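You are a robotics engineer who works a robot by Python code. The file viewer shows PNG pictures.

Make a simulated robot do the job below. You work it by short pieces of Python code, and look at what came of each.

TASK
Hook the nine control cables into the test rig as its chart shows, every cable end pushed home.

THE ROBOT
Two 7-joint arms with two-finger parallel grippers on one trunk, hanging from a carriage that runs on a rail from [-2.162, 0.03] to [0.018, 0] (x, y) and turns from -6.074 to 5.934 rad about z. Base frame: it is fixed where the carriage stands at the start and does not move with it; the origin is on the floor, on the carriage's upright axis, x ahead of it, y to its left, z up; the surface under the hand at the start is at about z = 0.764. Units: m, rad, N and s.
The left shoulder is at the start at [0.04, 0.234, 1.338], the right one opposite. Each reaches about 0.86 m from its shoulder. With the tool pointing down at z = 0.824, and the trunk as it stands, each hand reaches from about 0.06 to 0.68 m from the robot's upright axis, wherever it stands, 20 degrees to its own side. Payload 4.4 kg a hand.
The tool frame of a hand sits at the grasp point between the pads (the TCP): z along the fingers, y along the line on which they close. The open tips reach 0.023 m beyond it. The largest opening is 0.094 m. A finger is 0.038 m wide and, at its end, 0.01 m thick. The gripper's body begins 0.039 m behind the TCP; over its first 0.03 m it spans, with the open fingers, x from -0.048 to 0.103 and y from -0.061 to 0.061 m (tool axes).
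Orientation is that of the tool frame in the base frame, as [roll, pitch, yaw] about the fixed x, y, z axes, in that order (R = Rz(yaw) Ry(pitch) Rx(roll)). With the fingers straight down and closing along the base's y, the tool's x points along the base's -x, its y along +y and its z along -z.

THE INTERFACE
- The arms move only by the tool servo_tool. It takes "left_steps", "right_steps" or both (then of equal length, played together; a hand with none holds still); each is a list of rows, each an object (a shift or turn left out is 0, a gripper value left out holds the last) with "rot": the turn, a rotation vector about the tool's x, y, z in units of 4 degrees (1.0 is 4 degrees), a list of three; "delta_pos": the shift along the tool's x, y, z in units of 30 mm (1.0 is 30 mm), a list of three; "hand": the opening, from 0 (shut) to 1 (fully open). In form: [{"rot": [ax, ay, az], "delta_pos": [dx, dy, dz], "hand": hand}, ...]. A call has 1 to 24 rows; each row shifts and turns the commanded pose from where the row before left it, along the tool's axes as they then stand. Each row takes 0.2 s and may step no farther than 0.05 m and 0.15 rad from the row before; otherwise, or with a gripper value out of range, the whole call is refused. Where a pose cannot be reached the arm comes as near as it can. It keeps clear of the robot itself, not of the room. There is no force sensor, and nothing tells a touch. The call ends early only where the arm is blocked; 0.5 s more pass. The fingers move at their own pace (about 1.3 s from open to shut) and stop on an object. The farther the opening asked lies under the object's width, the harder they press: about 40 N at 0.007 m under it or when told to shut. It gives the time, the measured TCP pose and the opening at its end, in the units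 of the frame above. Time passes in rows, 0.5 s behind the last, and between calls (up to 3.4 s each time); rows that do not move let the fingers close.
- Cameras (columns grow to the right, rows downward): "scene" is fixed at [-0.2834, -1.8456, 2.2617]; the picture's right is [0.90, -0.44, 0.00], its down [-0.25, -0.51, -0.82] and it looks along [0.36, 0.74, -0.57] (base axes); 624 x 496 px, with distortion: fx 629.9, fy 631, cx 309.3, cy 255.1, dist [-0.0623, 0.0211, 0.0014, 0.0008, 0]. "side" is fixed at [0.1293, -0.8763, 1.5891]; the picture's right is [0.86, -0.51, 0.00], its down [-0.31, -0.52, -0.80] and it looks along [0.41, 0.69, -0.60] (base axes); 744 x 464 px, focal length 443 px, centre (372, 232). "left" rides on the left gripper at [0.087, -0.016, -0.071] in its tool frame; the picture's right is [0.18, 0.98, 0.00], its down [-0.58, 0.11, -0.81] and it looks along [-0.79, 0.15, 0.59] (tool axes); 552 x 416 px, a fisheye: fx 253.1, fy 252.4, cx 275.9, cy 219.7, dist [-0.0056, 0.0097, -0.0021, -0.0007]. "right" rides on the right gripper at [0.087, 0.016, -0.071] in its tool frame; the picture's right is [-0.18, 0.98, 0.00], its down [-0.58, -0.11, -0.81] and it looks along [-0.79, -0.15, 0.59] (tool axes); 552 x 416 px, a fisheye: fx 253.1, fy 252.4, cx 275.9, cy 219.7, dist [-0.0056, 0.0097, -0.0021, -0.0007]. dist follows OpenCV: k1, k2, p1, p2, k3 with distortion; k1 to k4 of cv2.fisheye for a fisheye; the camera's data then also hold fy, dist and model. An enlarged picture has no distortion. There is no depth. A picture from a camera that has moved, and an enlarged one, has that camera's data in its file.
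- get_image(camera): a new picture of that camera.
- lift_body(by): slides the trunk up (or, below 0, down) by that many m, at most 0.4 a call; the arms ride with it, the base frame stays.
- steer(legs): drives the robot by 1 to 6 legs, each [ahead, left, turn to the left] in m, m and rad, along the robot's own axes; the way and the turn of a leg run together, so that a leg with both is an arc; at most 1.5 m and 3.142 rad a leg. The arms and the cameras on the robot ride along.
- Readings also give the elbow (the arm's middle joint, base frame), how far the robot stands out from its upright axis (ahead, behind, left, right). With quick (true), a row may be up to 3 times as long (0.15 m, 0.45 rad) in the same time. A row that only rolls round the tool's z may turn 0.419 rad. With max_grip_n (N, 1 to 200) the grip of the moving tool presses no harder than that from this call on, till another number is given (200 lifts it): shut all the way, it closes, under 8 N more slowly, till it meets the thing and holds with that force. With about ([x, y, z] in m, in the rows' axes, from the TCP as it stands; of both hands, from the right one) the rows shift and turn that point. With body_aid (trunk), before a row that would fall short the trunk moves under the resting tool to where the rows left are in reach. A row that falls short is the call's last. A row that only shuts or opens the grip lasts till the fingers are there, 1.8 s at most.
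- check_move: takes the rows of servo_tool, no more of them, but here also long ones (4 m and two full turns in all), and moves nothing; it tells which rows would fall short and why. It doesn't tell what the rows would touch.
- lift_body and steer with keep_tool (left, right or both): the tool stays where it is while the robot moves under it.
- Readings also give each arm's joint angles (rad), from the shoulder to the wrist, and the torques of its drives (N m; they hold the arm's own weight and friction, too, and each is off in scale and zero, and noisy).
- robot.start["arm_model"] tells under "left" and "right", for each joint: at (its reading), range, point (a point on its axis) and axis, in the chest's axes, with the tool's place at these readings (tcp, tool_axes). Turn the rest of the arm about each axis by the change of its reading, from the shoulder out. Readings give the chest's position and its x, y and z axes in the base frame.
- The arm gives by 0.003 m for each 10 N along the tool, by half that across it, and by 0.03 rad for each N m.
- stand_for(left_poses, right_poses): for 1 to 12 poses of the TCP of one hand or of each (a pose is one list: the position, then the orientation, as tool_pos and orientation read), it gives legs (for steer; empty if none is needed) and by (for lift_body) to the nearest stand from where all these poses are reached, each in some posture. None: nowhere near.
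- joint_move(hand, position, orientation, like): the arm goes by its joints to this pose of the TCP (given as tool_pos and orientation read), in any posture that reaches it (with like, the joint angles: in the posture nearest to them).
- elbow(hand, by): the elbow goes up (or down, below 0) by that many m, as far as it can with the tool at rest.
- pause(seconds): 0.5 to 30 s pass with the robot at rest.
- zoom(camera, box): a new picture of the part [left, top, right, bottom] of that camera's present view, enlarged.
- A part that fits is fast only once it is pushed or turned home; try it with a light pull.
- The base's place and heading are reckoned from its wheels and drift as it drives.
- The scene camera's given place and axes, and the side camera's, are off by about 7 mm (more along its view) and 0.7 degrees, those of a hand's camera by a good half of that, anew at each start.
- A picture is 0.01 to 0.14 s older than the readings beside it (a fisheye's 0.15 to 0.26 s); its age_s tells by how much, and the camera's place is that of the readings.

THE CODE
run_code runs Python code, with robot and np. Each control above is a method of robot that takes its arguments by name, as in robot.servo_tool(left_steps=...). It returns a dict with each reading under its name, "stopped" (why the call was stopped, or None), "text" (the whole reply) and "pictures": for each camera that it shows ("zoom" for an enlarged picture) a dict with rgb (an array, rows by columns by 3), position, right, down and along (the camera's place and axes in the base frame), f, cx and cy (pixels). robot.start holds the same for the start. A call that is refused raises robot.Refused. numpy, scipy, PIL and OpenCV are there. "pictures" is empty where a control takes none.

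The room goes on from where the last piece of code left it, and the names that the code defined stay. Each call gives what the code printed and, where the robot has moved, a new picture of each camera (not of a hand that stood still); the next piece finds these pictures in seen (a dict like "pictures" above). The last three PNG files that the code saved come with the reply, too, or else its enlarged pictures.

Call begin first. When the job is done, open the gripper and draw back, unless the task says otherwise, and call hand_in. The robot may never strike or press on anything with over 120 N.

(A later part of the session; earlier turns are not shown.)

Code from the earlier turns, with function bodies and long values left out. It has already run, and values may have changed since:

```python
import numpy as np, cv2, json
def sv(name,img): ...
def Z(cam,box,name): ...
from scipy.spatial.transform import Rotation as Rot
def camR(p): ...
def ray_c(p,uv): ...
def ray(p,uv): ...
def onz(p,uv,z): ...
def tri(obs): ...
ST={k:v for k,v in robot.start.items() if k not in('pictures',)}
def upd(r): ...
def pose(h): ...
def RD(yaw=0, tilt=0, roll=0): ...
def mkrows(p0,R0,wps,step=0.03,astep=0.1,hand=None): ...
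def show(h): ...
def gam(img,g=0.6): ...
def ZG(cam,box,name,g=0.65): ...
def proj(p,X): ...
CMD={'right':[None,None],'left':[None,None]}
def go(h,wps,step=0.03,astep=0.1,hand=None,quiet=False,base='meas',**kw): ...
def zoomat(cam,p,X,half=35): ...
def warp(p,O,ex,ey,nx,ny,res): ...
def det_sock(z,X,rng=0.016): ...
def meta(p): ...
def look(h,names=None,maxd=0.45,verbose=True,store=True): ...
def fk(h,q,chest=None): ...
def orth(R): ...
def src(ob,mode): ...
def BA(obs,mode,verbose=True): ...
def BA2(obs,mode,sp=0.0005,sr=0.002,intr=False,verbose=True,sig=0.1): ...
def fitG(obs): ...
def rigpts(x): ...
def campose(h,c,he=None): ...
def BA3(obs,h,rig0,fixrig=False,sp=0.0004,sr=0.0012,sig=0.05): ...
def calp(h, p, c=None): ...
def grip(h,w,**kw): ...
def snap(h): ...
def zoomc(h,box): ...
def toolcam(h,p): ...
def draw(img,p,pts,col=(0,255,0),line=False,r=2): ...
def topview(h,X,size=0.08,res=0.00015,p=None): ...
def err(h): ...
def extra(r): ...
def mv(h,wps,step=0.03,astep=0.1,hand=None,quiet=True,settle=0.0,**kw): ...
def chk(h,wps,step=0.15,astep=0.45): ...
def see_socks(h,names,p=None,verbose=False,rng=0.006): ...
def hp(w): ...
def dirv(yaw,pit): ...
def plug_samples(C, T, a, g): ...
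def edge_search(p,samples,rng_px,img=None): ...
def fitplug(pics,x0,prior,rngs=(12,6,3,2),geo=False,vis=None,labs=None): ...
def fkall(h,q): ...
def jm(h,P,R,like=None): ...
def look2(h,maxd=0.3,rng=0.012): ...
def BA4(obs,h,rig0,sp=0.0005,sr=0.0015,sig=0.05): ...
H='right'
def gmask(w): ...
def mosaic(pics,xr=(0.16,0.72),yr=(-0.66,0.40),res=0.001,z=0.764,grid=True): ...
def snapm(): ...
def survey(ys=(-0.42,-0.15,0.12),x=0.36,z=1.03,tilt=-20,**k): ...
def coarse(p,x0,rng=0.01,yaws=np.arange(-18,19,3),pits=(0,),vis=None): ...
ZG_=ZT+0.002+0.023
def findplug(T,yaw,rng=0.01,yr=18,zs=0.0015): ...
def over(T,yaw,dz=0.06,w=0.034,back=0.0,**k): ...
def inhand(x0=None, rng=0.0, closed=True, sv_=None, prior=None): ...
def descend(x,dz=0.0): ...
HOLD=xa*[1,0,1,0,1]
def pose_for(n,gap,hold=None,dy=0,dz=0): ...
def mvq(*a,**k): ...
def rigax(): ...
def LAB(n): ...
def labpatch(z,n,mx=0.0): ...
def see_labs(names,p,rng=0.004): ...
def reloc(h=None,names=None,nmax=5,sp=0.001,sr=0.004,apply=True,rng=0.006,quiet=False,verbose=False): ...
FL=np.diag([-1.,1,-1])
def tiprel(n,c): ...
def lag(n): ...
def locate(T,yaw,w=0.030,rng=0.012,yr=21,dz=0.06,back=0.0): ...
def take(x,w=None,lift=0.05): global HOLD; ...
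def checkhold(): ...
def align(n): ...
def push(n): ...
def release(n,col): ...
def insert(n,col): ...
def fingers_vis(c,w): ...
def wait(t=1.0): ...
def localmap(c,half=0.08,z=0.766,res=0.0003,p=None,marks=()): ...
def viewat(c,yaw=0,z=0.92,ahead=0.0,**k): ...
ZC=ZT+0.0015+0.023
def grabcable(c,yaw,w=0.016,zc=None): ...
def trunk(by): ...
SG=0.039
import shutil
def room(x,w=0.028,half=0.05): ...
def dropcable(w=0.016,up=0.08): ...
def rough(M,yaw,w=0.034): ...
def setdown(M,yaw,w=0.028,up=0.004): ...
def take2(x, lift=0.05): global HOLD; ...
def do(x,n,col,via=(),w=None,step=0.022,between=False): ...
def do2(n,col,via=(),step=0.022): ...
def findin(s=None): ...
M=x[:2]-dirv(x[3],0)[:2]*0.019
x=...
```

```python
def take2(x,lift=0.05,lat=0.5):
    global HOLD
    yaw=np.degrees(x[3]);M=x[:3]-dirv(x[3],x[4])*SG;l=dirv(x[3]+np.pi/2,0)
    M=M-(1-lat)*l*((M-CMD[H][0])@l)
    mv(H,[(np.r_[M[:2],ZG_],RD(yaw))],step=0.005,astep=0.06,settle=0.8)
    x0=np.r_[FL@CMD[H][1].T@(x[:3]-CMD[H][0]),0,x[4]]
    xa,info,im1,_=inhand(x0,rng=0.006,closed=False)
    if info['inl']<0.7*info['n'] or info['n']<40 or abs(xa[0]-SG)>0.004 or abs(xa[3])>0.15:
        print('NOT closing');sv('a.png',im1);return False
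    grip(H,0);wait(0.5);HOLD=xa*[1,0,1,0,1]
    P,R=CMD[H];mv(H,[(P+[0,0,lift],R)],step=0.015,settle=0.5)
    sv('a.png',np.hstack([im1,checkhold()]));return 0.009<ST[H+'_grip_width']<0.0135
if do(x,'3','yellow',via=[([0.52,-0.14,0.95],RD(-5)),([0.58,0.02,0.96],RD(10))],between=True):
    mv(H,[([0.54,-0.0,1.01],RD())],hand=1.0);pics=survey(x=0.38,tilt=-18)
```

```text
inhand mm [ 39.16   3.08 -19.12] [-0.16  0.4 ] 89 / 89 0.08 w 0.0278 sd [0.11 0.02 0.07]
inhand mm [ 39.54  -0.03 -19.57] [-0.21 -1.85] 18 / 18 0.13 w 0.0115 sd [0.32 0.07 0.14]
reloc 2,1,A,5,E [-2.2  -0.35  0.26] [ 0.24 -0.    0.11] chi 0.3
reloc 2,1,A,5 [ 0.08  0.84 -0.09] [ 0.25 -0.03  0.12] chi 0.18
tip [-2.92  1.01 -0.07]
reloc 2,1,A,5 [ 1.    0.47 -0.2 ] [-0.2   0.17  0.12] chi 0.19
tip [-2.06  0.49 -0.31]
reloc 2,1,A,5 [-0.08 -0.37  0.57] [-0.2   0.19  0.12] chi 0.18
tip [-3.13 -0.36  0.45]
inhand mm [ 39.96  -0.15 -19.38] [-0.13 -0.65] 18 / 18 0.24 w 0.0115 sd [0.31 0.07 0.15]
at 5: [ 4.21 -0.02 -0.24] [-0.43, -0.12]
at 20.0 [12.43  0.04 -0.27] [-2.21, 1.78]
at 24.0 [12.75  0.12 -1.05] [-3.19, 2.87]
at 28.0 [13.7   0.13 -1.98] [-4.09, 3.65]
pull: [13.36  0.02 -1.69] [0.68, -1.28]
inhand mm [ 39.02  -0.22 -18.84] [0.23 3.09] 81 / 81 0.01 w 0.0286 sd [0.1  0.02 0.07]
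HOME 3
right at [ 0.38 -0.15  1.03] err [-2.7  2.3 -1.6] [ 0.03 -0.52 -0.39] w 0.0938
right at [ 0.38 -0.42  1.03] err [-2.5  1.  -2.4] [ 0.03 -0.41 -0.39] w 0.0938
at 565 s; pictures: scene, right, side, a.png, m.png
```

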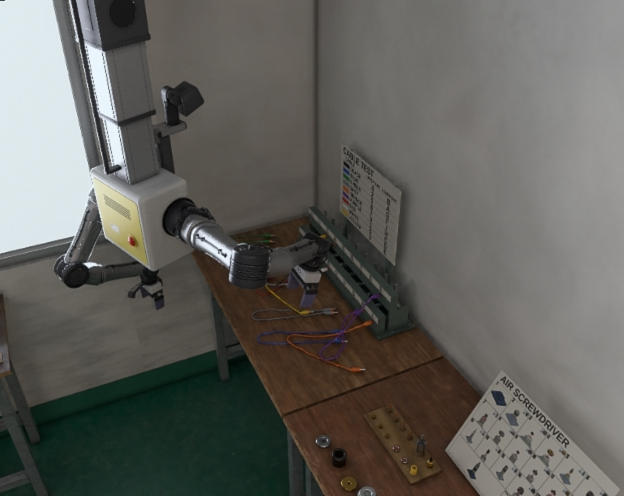

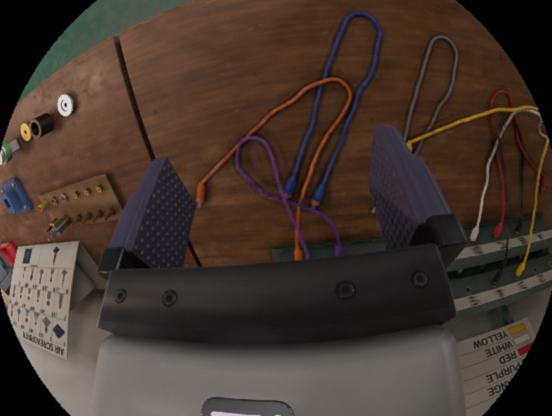

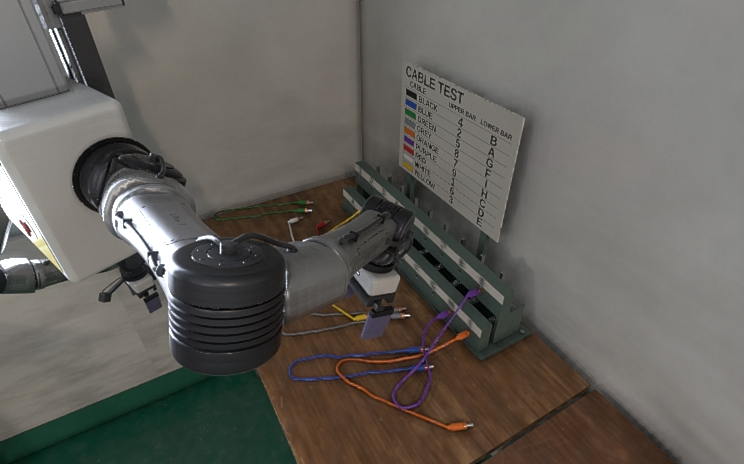

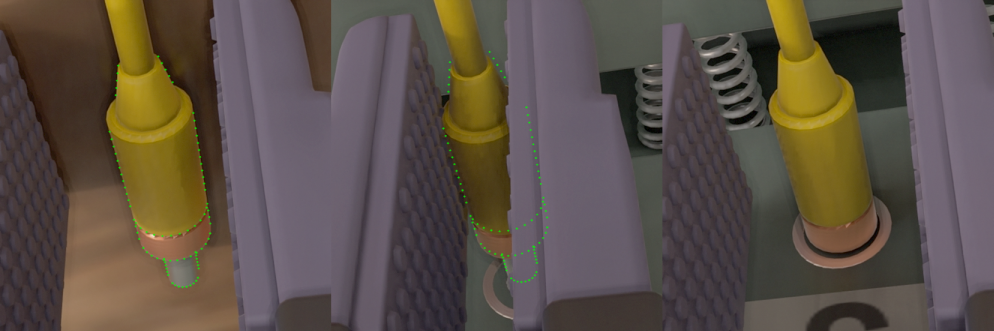

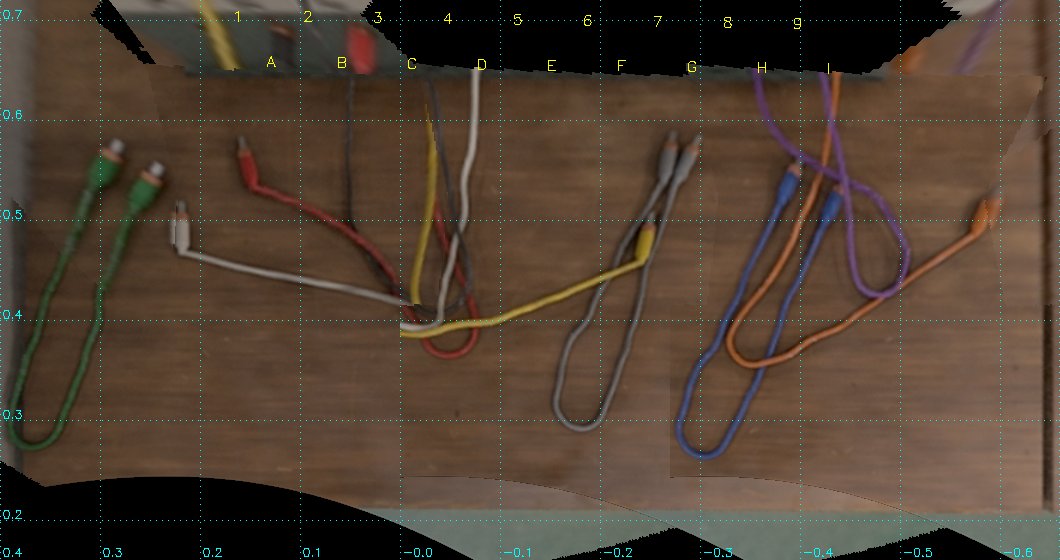

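```python
mv(H,[([0.50,-0.25,0.95],RD(0,5))],step=0.04,settle=0.6);reloc(sp=0.002)
viewat([0.43,-0.18],-60,z=0.90,ahead=0.01,hand=0.05/0.094)
sv('b.png',localmap([0.44,-0.18],0.08,res=0.0003,z=0.766,marks=[([0.428,-0.165],-70,0.018)]))
```

```text
reloc 7,6,F,G,8 [-1.75  0.96 -0.95] [ 0.19 -0.13 -0.42] chi 0.23
at 571 s; pictures: scene, right, side, b.png
```

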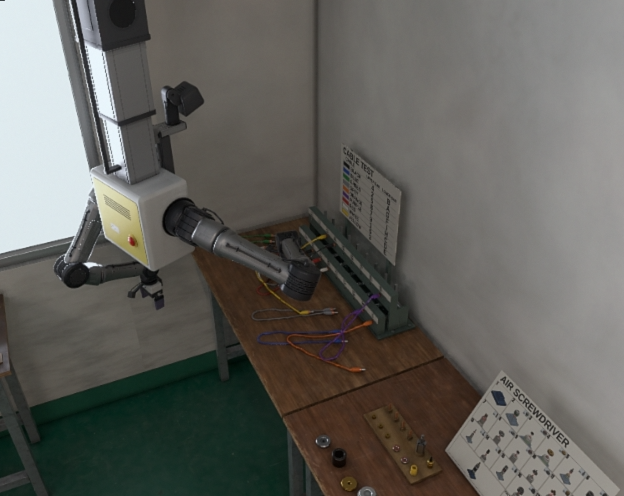

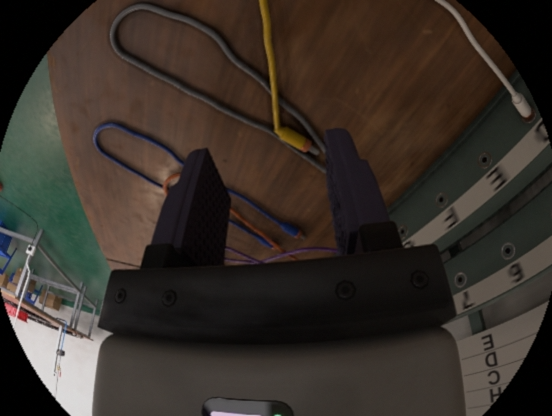

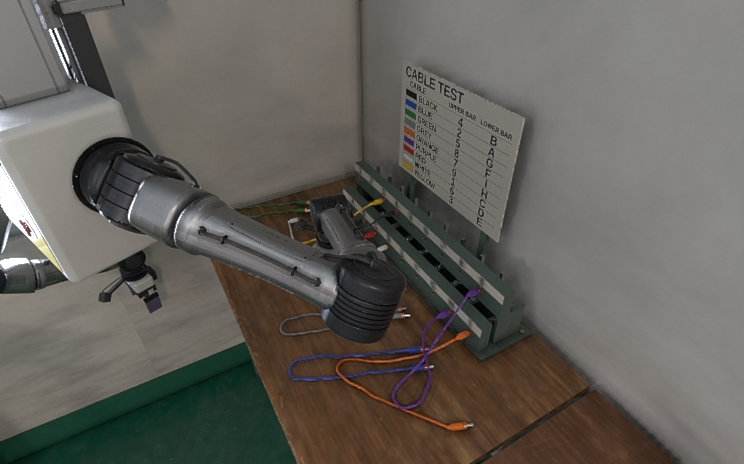

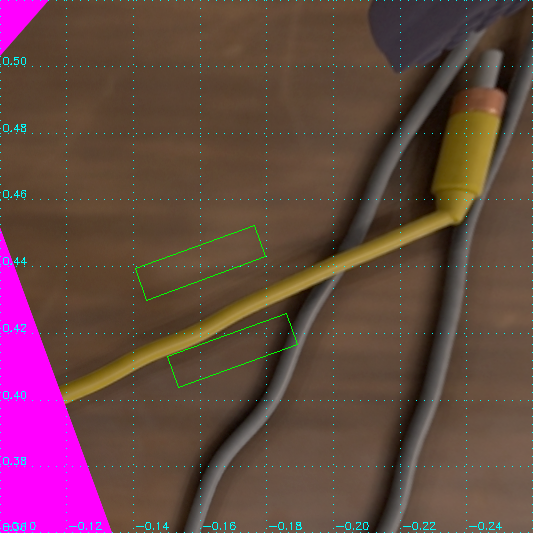

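```python
if grabcable([0.420,-0.158],-66,w=0.02):
    mv(H,[([0.420,-0.158,ZC+0.06],RD(-66)),([0.49,-0.13,ZC+0.06],RD(-40))],step=0.012,settle=0.8)
    mv(H,[([0.475,-0.12,ZC+0.03],RD(-40)),([0.45,-0.112,ZC+0.003],RD(-42))],step=0.008,settle=0.8)
    dropcable()
    viewat([0.48,-0.2],-10,z=0.94,hand=1.0);sv('b.png',localmap([0.52,-0.20],0.11,z=0.767,res=0.0004))
```

```text
w 0.0037 (array([ 0.6, -0.8, -0.1]), array([-0.35, -0.06,  0.3 ]))
at 589 s; pictures: scene, right, side, a.png, b.png
```

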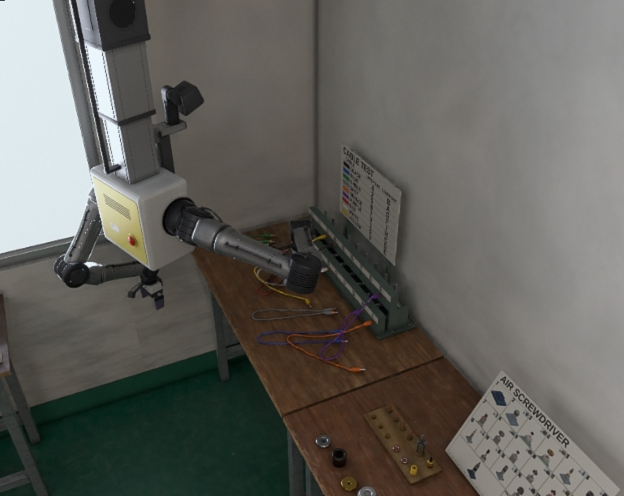

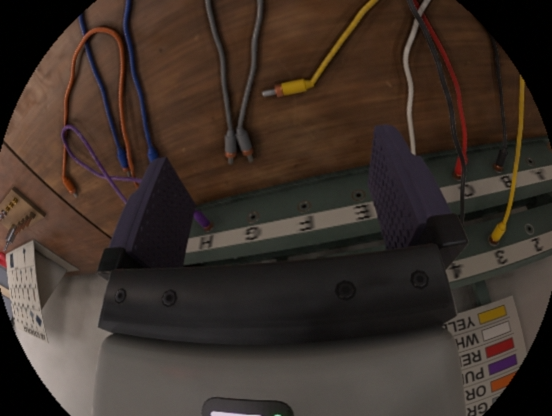

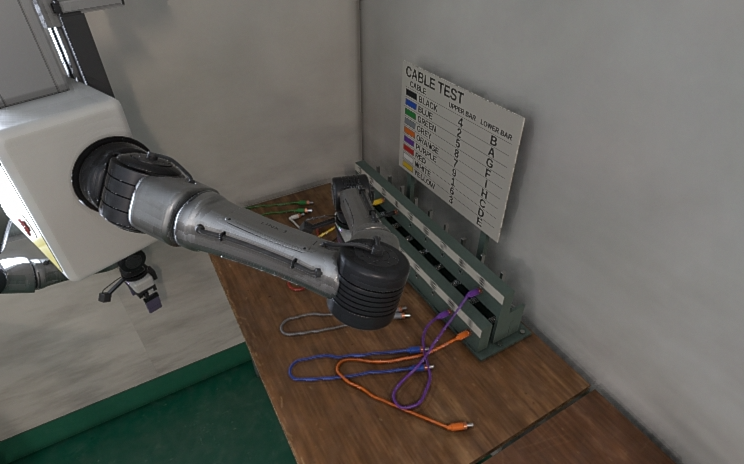

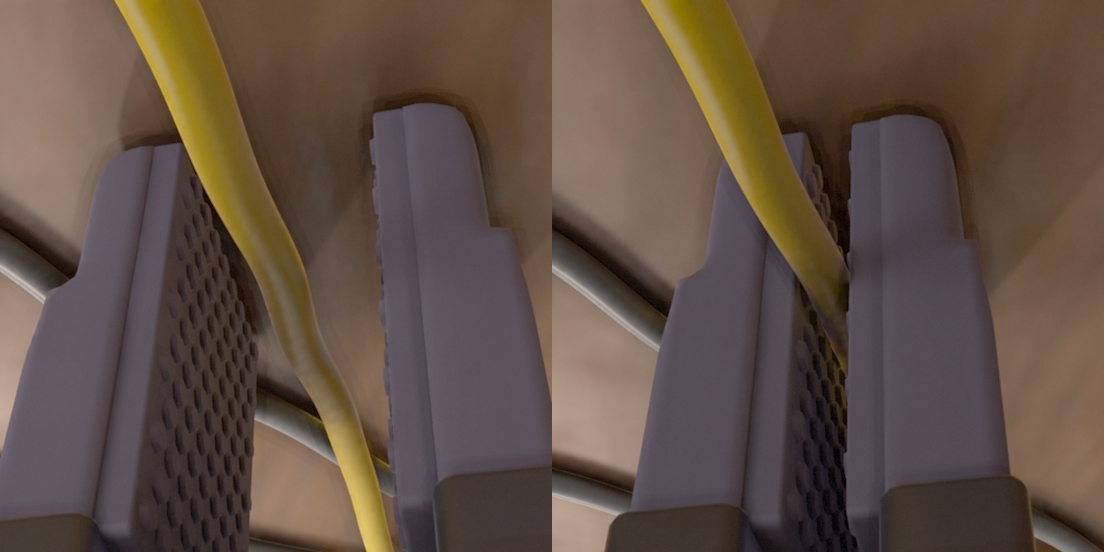

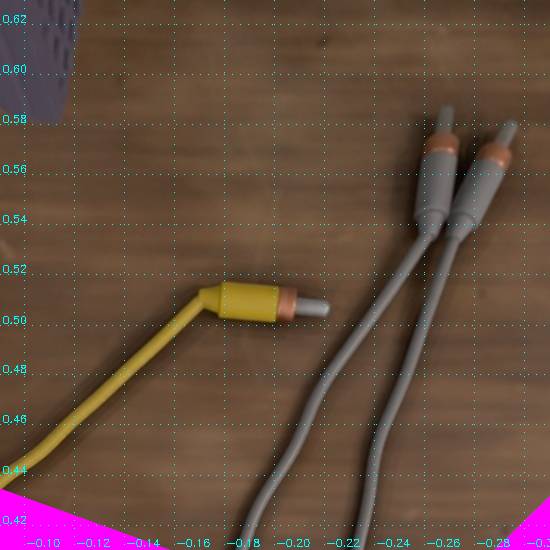

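```python
if rough([0.509,-0.187],-82,0.032):
    setdown([0.53,-0.18],-42);x=findin(0.036)
```

```text
rough w 0.0119 (array([ 0.5, -0.2, -0.2]), array([-0.28, -0.07,  0.26]))
plug [ 0.5519 -0.2017  0.7676] [-42.    0.2] score 0.0106 89 / 89 0.07
at 601 s; pictures: scene, right, side, b.png, a.png
```

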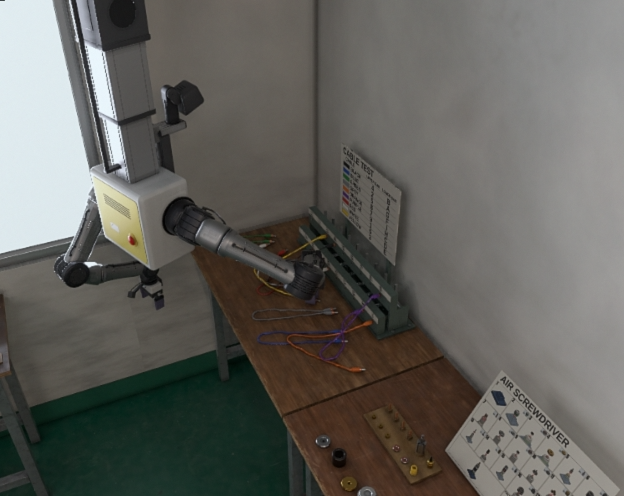

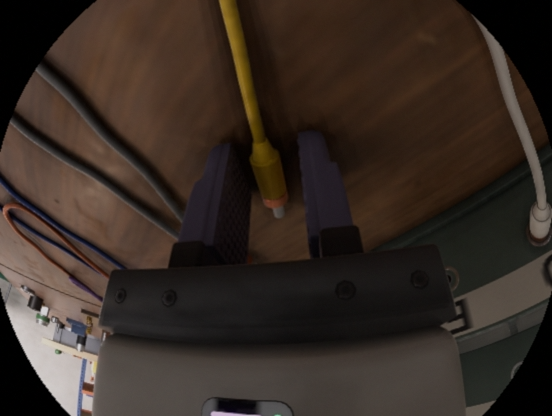

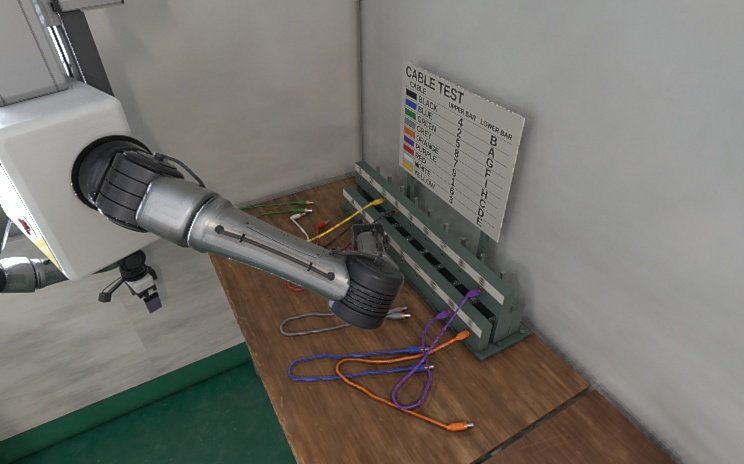

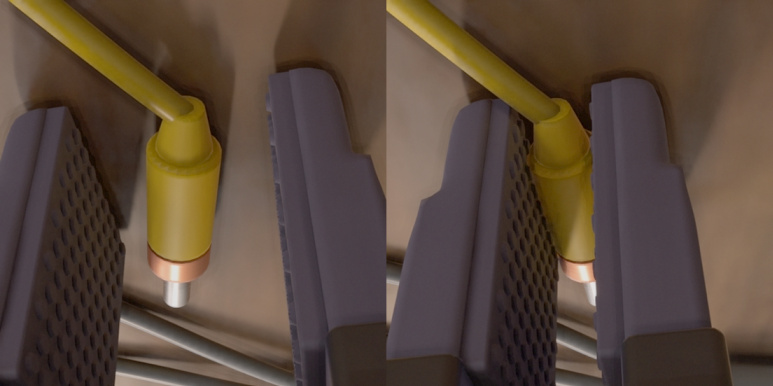

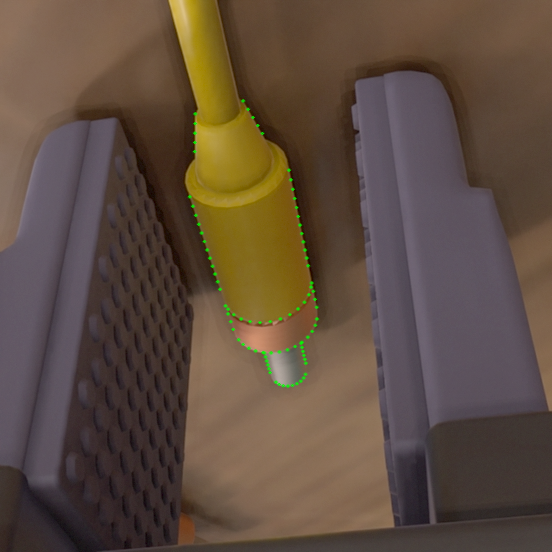

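```python
def push(n):
    ok=mvq(H,[pose_for(n,-0.005)],step=0.002,settle=0.5);d=lag(n);print('at 5:',d.round(2),ST[H+'_joint torques'][4:6])
    if not ok or d[0]<2.0:
        print('BLOCKED, backing off');mvq(H,[pose_for(n,0.004)],step=0.003,settle=0.5);return False
    for g,th in((-0.020,12.9),(-0.023,12.2),(-0.027,12.2)):
        ok=mvq(H,[pose_for(n,g)],step=0.002,settle=0.5);d=lag(n);print('at',-g*1000,d.round(2),ST[H+'_joint torques'][4:6])
        if not ok or d[0]>th: break
    dh=d[0]
    mvq(H,[pose_for(n,-(dh/1000-0.0025))],step=0.003,settle=0.5);d=lag(n);print('pull:',d.round(2),ST[H+'_joint torques'][4:6])
    home=dh>12.2 and d[0]>dh-1.2
    mvq(H,[pose_for(n,-(dh/1000+0.002))],step=0.003);mvq(H,[pose_for(n,-dh/1000)],step=0.003)
    return home
if do(x,'E','yellow',via=[([0.56,-0.165,0.85],RD(-15))],between=True):
    mv(H,[([0.54,-0.18,0.95],RD())],hand=0.05/0.094)
    viewat([0.48,-0.25],-10,z=0.90);sv('b.png',localmap([0.51,-0.24],0.09,z=0.766,res=0.00035))
```

```text
inhand mm [ 39.24  -0.85 -18.68] [-0.04  0.24] 89 / 89 0.21 w 0.0274 sd [0.11 0.02 0.07]
inhand mm [ 39.67  -0.2  -19.06] [-0.03 -0.03] 19 / 19 0.06 w 0.0115 sd [0.3  0.06 0.13]
reloc F,G,LC [-0.3  -0.37 -0.68] [-0.01 -0.19 -0.22] chi 0.11
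reloc F,G,LC [ 0.12 -0.55  0.09] [-0.02 -0.2   0.25] chi 0.2
tip [-2.81 -0.38  0.23]
reloc F,G,LC [ 0.69  0.26 -0.15] [0.2  0.04 0.25] chi 0.11
tip [-2.33  0.5  -0.18]
reloc F,G,LC [-0.58 -0.03 -0.25] [-0.23  0.26 -0.26] chi 0.06
tip [-3.67 -0.29 -0.42]
inhand mm [ 39.74  -0.28 -19.29] [-0.25 -0.51] 19 / 19 0.12 w 0.0115 sd [0.31 0.06 0.14]
at 5: [3.61 0.12 0.08] [-0.53, -0.01]
at 20.0 [13.37  0.09 -0.02] [-1.76, 1.36]
pull: [13.36  0.09  0.05] [0.54, -0.81]
inhand mm [ 39.93  -0.01 -18.99] [0.28 0.57] 78 / 78 0.05 w 0.0286 sd [0.11 0.02 0.07]
right at [ 0.5942 -0.151   0.904 ] err [0.6 2.7 0.3] [ 0.03 -0.01 -0.28] w 0.0286
HOME E
at 628 s; pictures: scene, right, side, a.png, b.png
```

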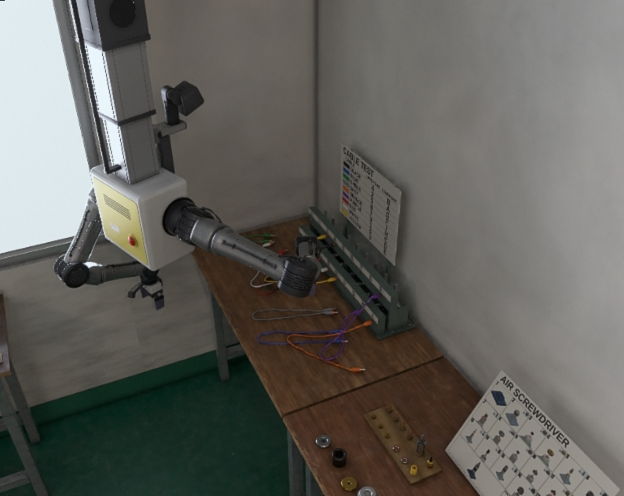

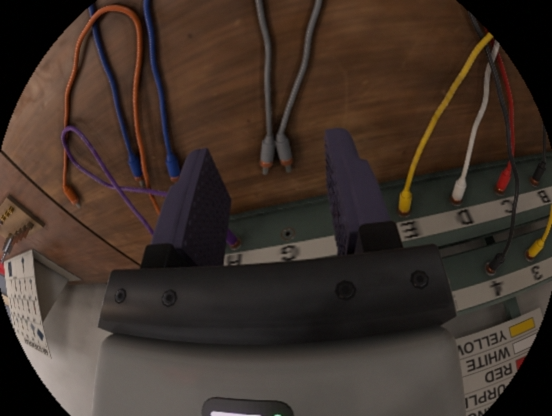

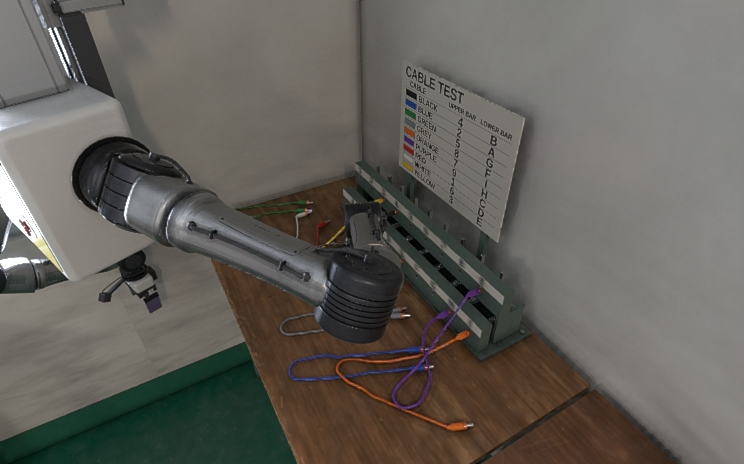

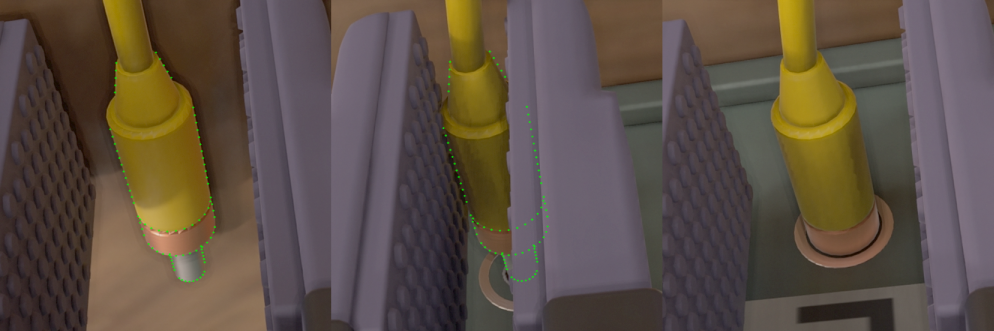

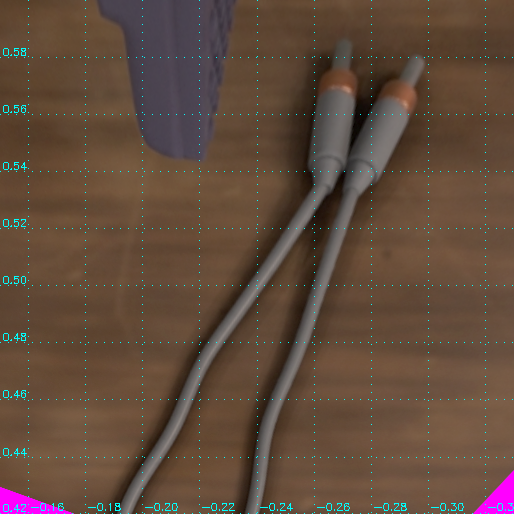

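```python
mv(H,[([0.47,-0.33,0.95],RD(-15))],hand=1.0,step=0.035,settle=0.6);reloc()
sv('a.png',localmap([0.50,-0.39],0.10,z=0.766,res=0.0003,marks=[([0.528,-0.383],-25,0.022)]))
ZG('side',[330,300,480,430],'b.png',0.75);
```

```text
reloc G,LG,LH [0.85 0.83 1.13] [-0.15 -0.22  0.03] chi 0.29
at 630 s; pictures: scene, right, side, a.png, b.png
```

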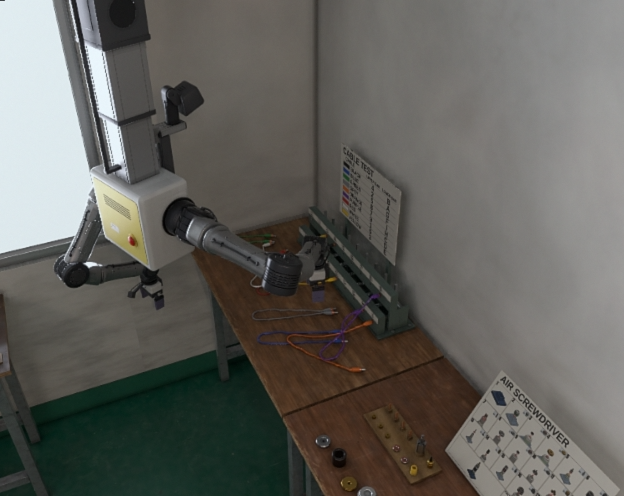

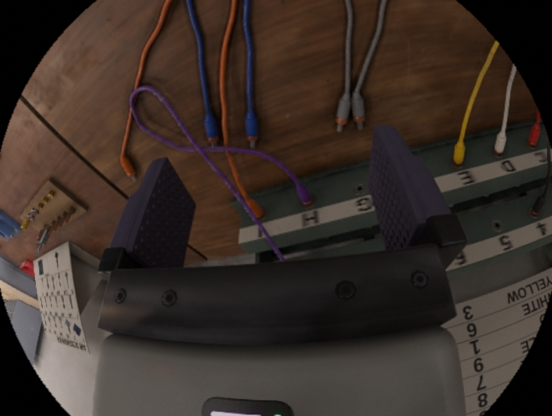

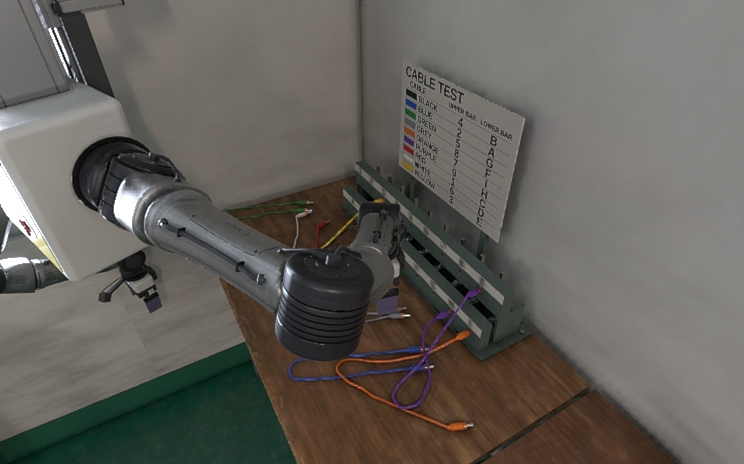

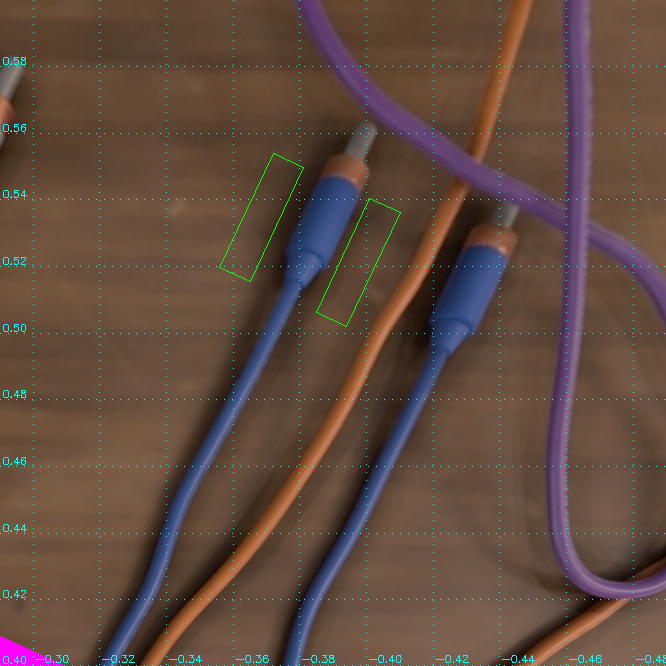

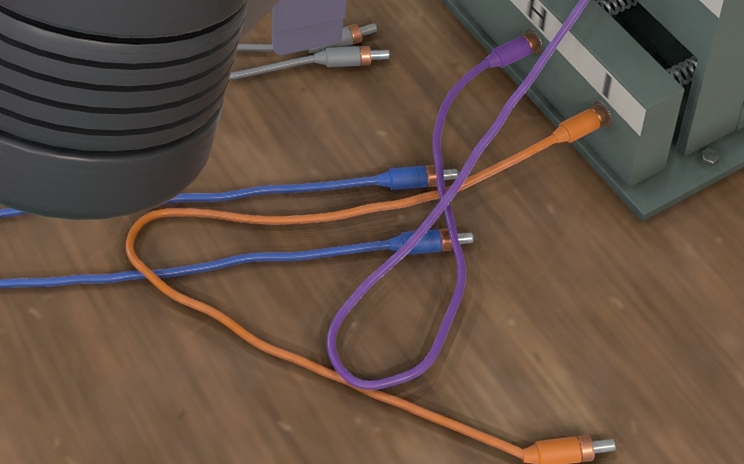

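```python
if grabcable([0.463,-0.352],-28,w=0.014):
    mv(H,[([0.463,-0.352,ZC+0.002],RD(-28)),([0.44,-0.335,ZC+0.002],RD(-25)),([0.425,-0.305,ZC+0.002],RD(-15))],step=0.008,settle=0.8)
    dropcable(0.014)
    viewat([0.45,-0.32],-10,z=0.93,hand=1.0);sv('b.png',localmap([0.48,-0.32],0.09,z=0.767,res=0.00035))
```

```text
w 0.004 (array([-1. ,  0.5,  0.4]), array([-0.18,  0.1 , -0.17]))
at 644 s; pictures: scene, right, side, a.png, b.png
```

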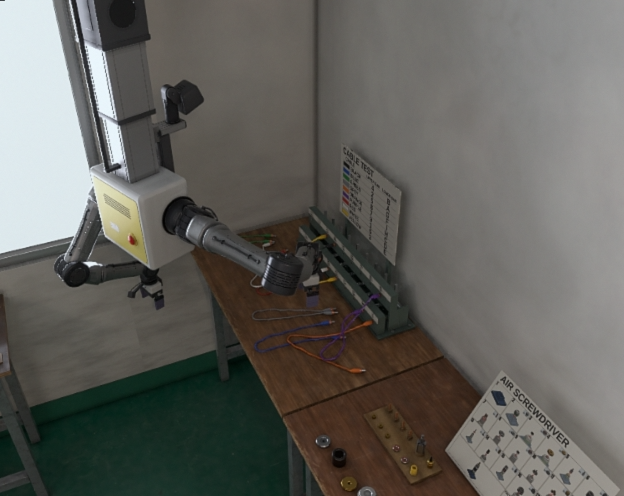

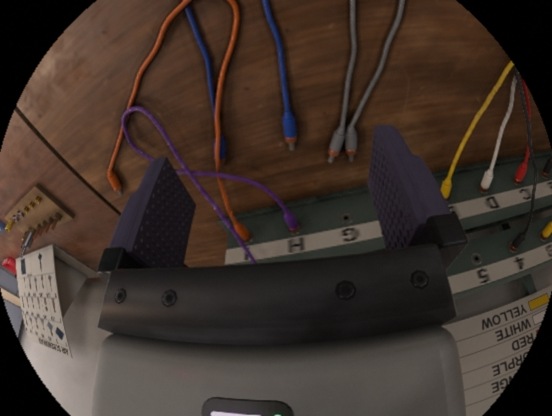

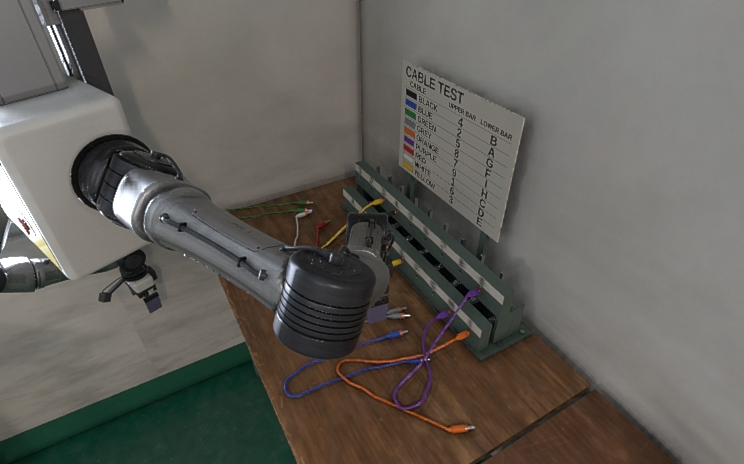

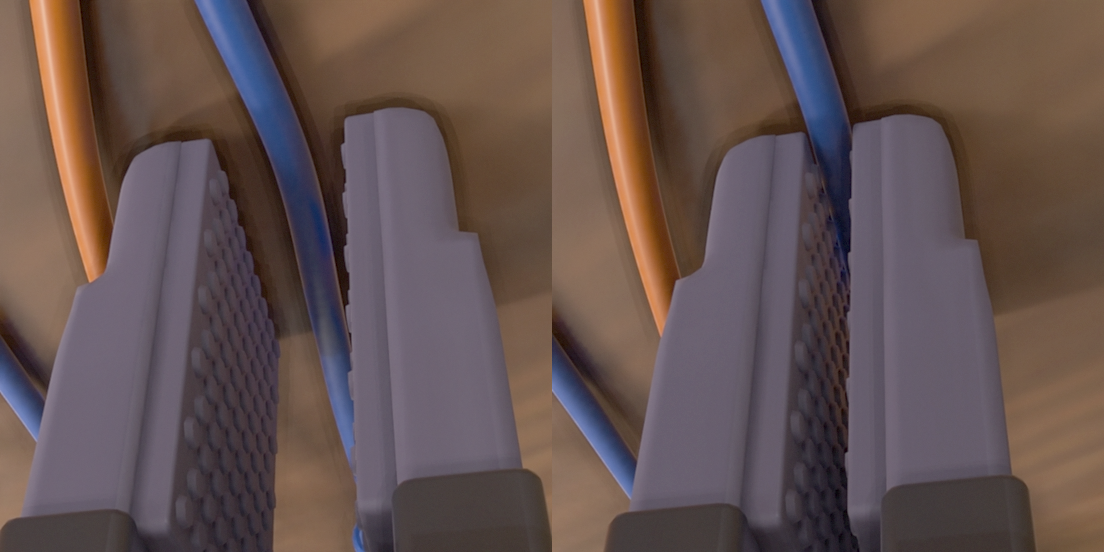

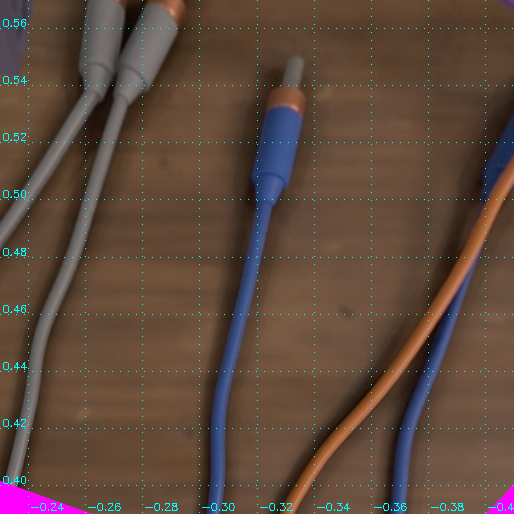

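```python
x=locate([0.55,-0.334],-11,w=0.028)
if take(x):
    shutil.copy('a.png','blue_take.png')
    wps=[([0.47,-0.31,0.90],RD(-8)),([0.42,-0.16,1.04],RD(10)),([0.40,0.0,1.09],RD(30))]
    print(chk(H,wps));mv(H,wps,step=0.02,settle=0.8)
```

```text
reloc F,LE [-1.2  -1.39 -0.16] [0.06 0.08 0.07] chi 0.49
plug [ 0.547  -0.3328  0.7677] [-12.    0.2] score 0.0109 89 / 89 0.04
inhand mm [ 39.43  -0.25 -17.92] [0.05 0.31] 89 / 89 0.04 w 0.0284 sd [0.1  0.02 0.07]
inhand mm [ 39.78  -0.13 -18.64] [0.08 0.02] 18 / 18 0.22 w 0.0115 sd [0.3  0.08 0.14]
every row is in reach
at 658 s; pictures: scene, right, side, a.png, blue_take.png
```

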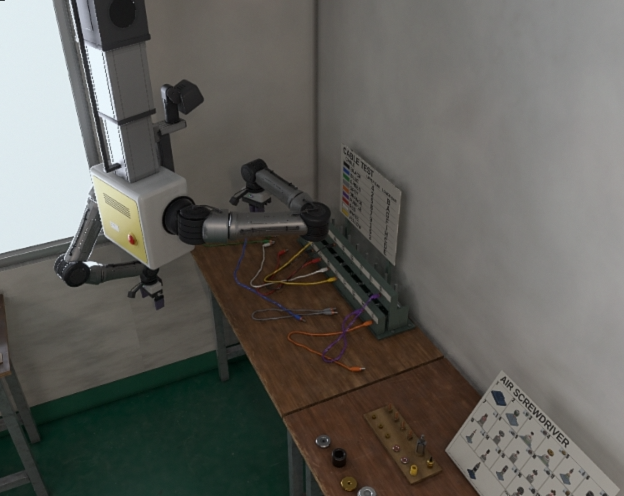

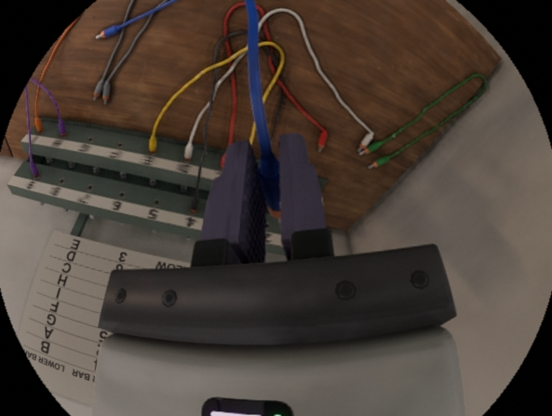

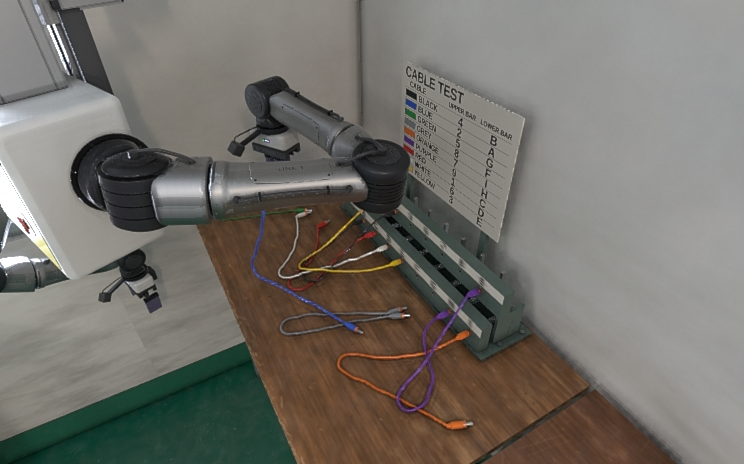

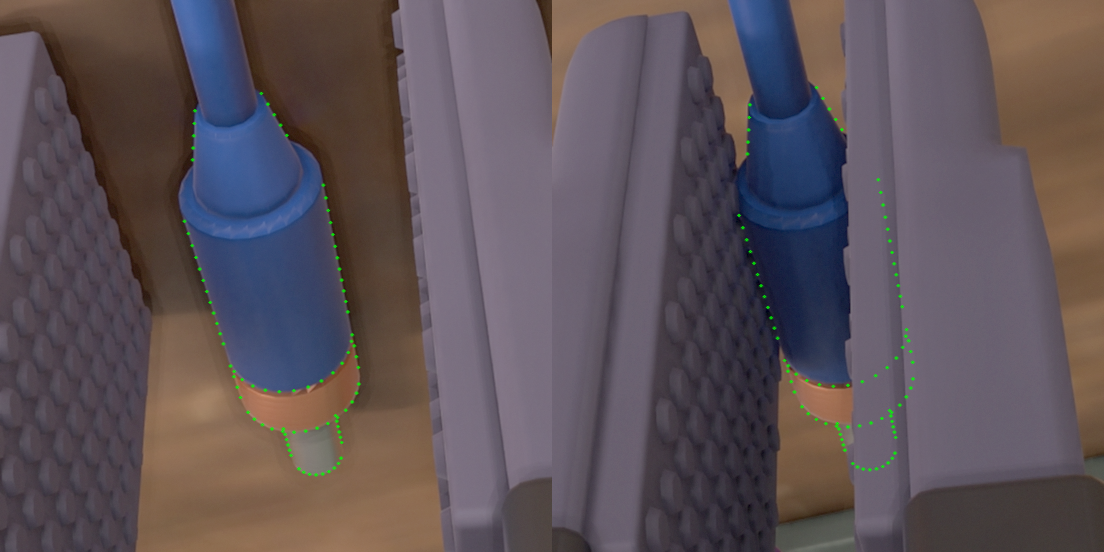

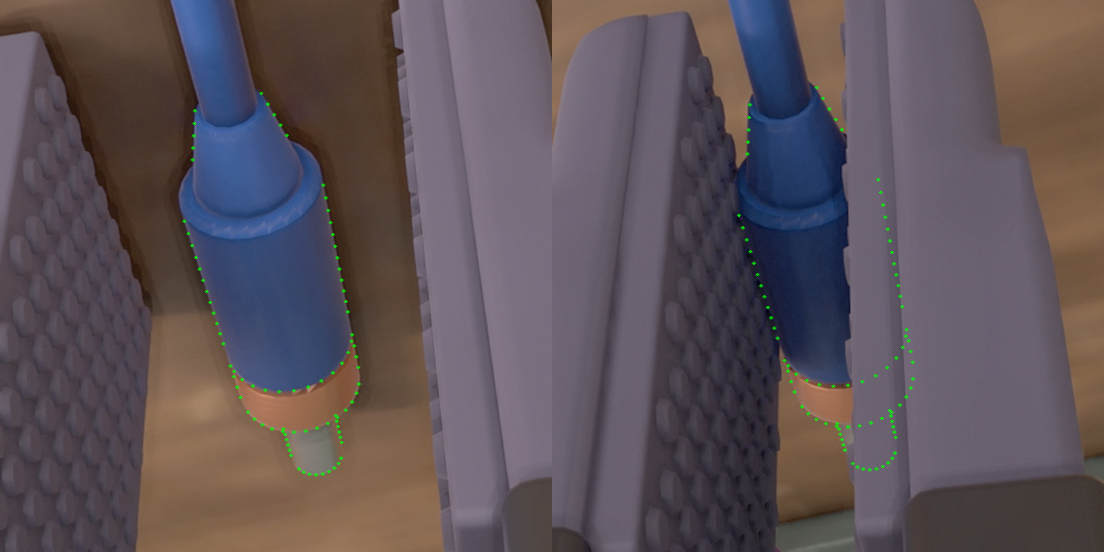

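```python
import os;os.remove('blue_take.png')
P,R=pose_for('A',0.03)
wps=[([0.39,0.17,1.09],RD(40)),([0.40,0.22,1.06],RD(35)),([0.52,0.17,0.94],RD(10)),(P+[0,0,0.03],R)]
print(chk(H,wps+[pose_for('A',-0.025)]));mv(H,wps,step=0.02,settle=1.0)
```

```text
every row is in reach
at 665 s; pictures: scene, right, side
```

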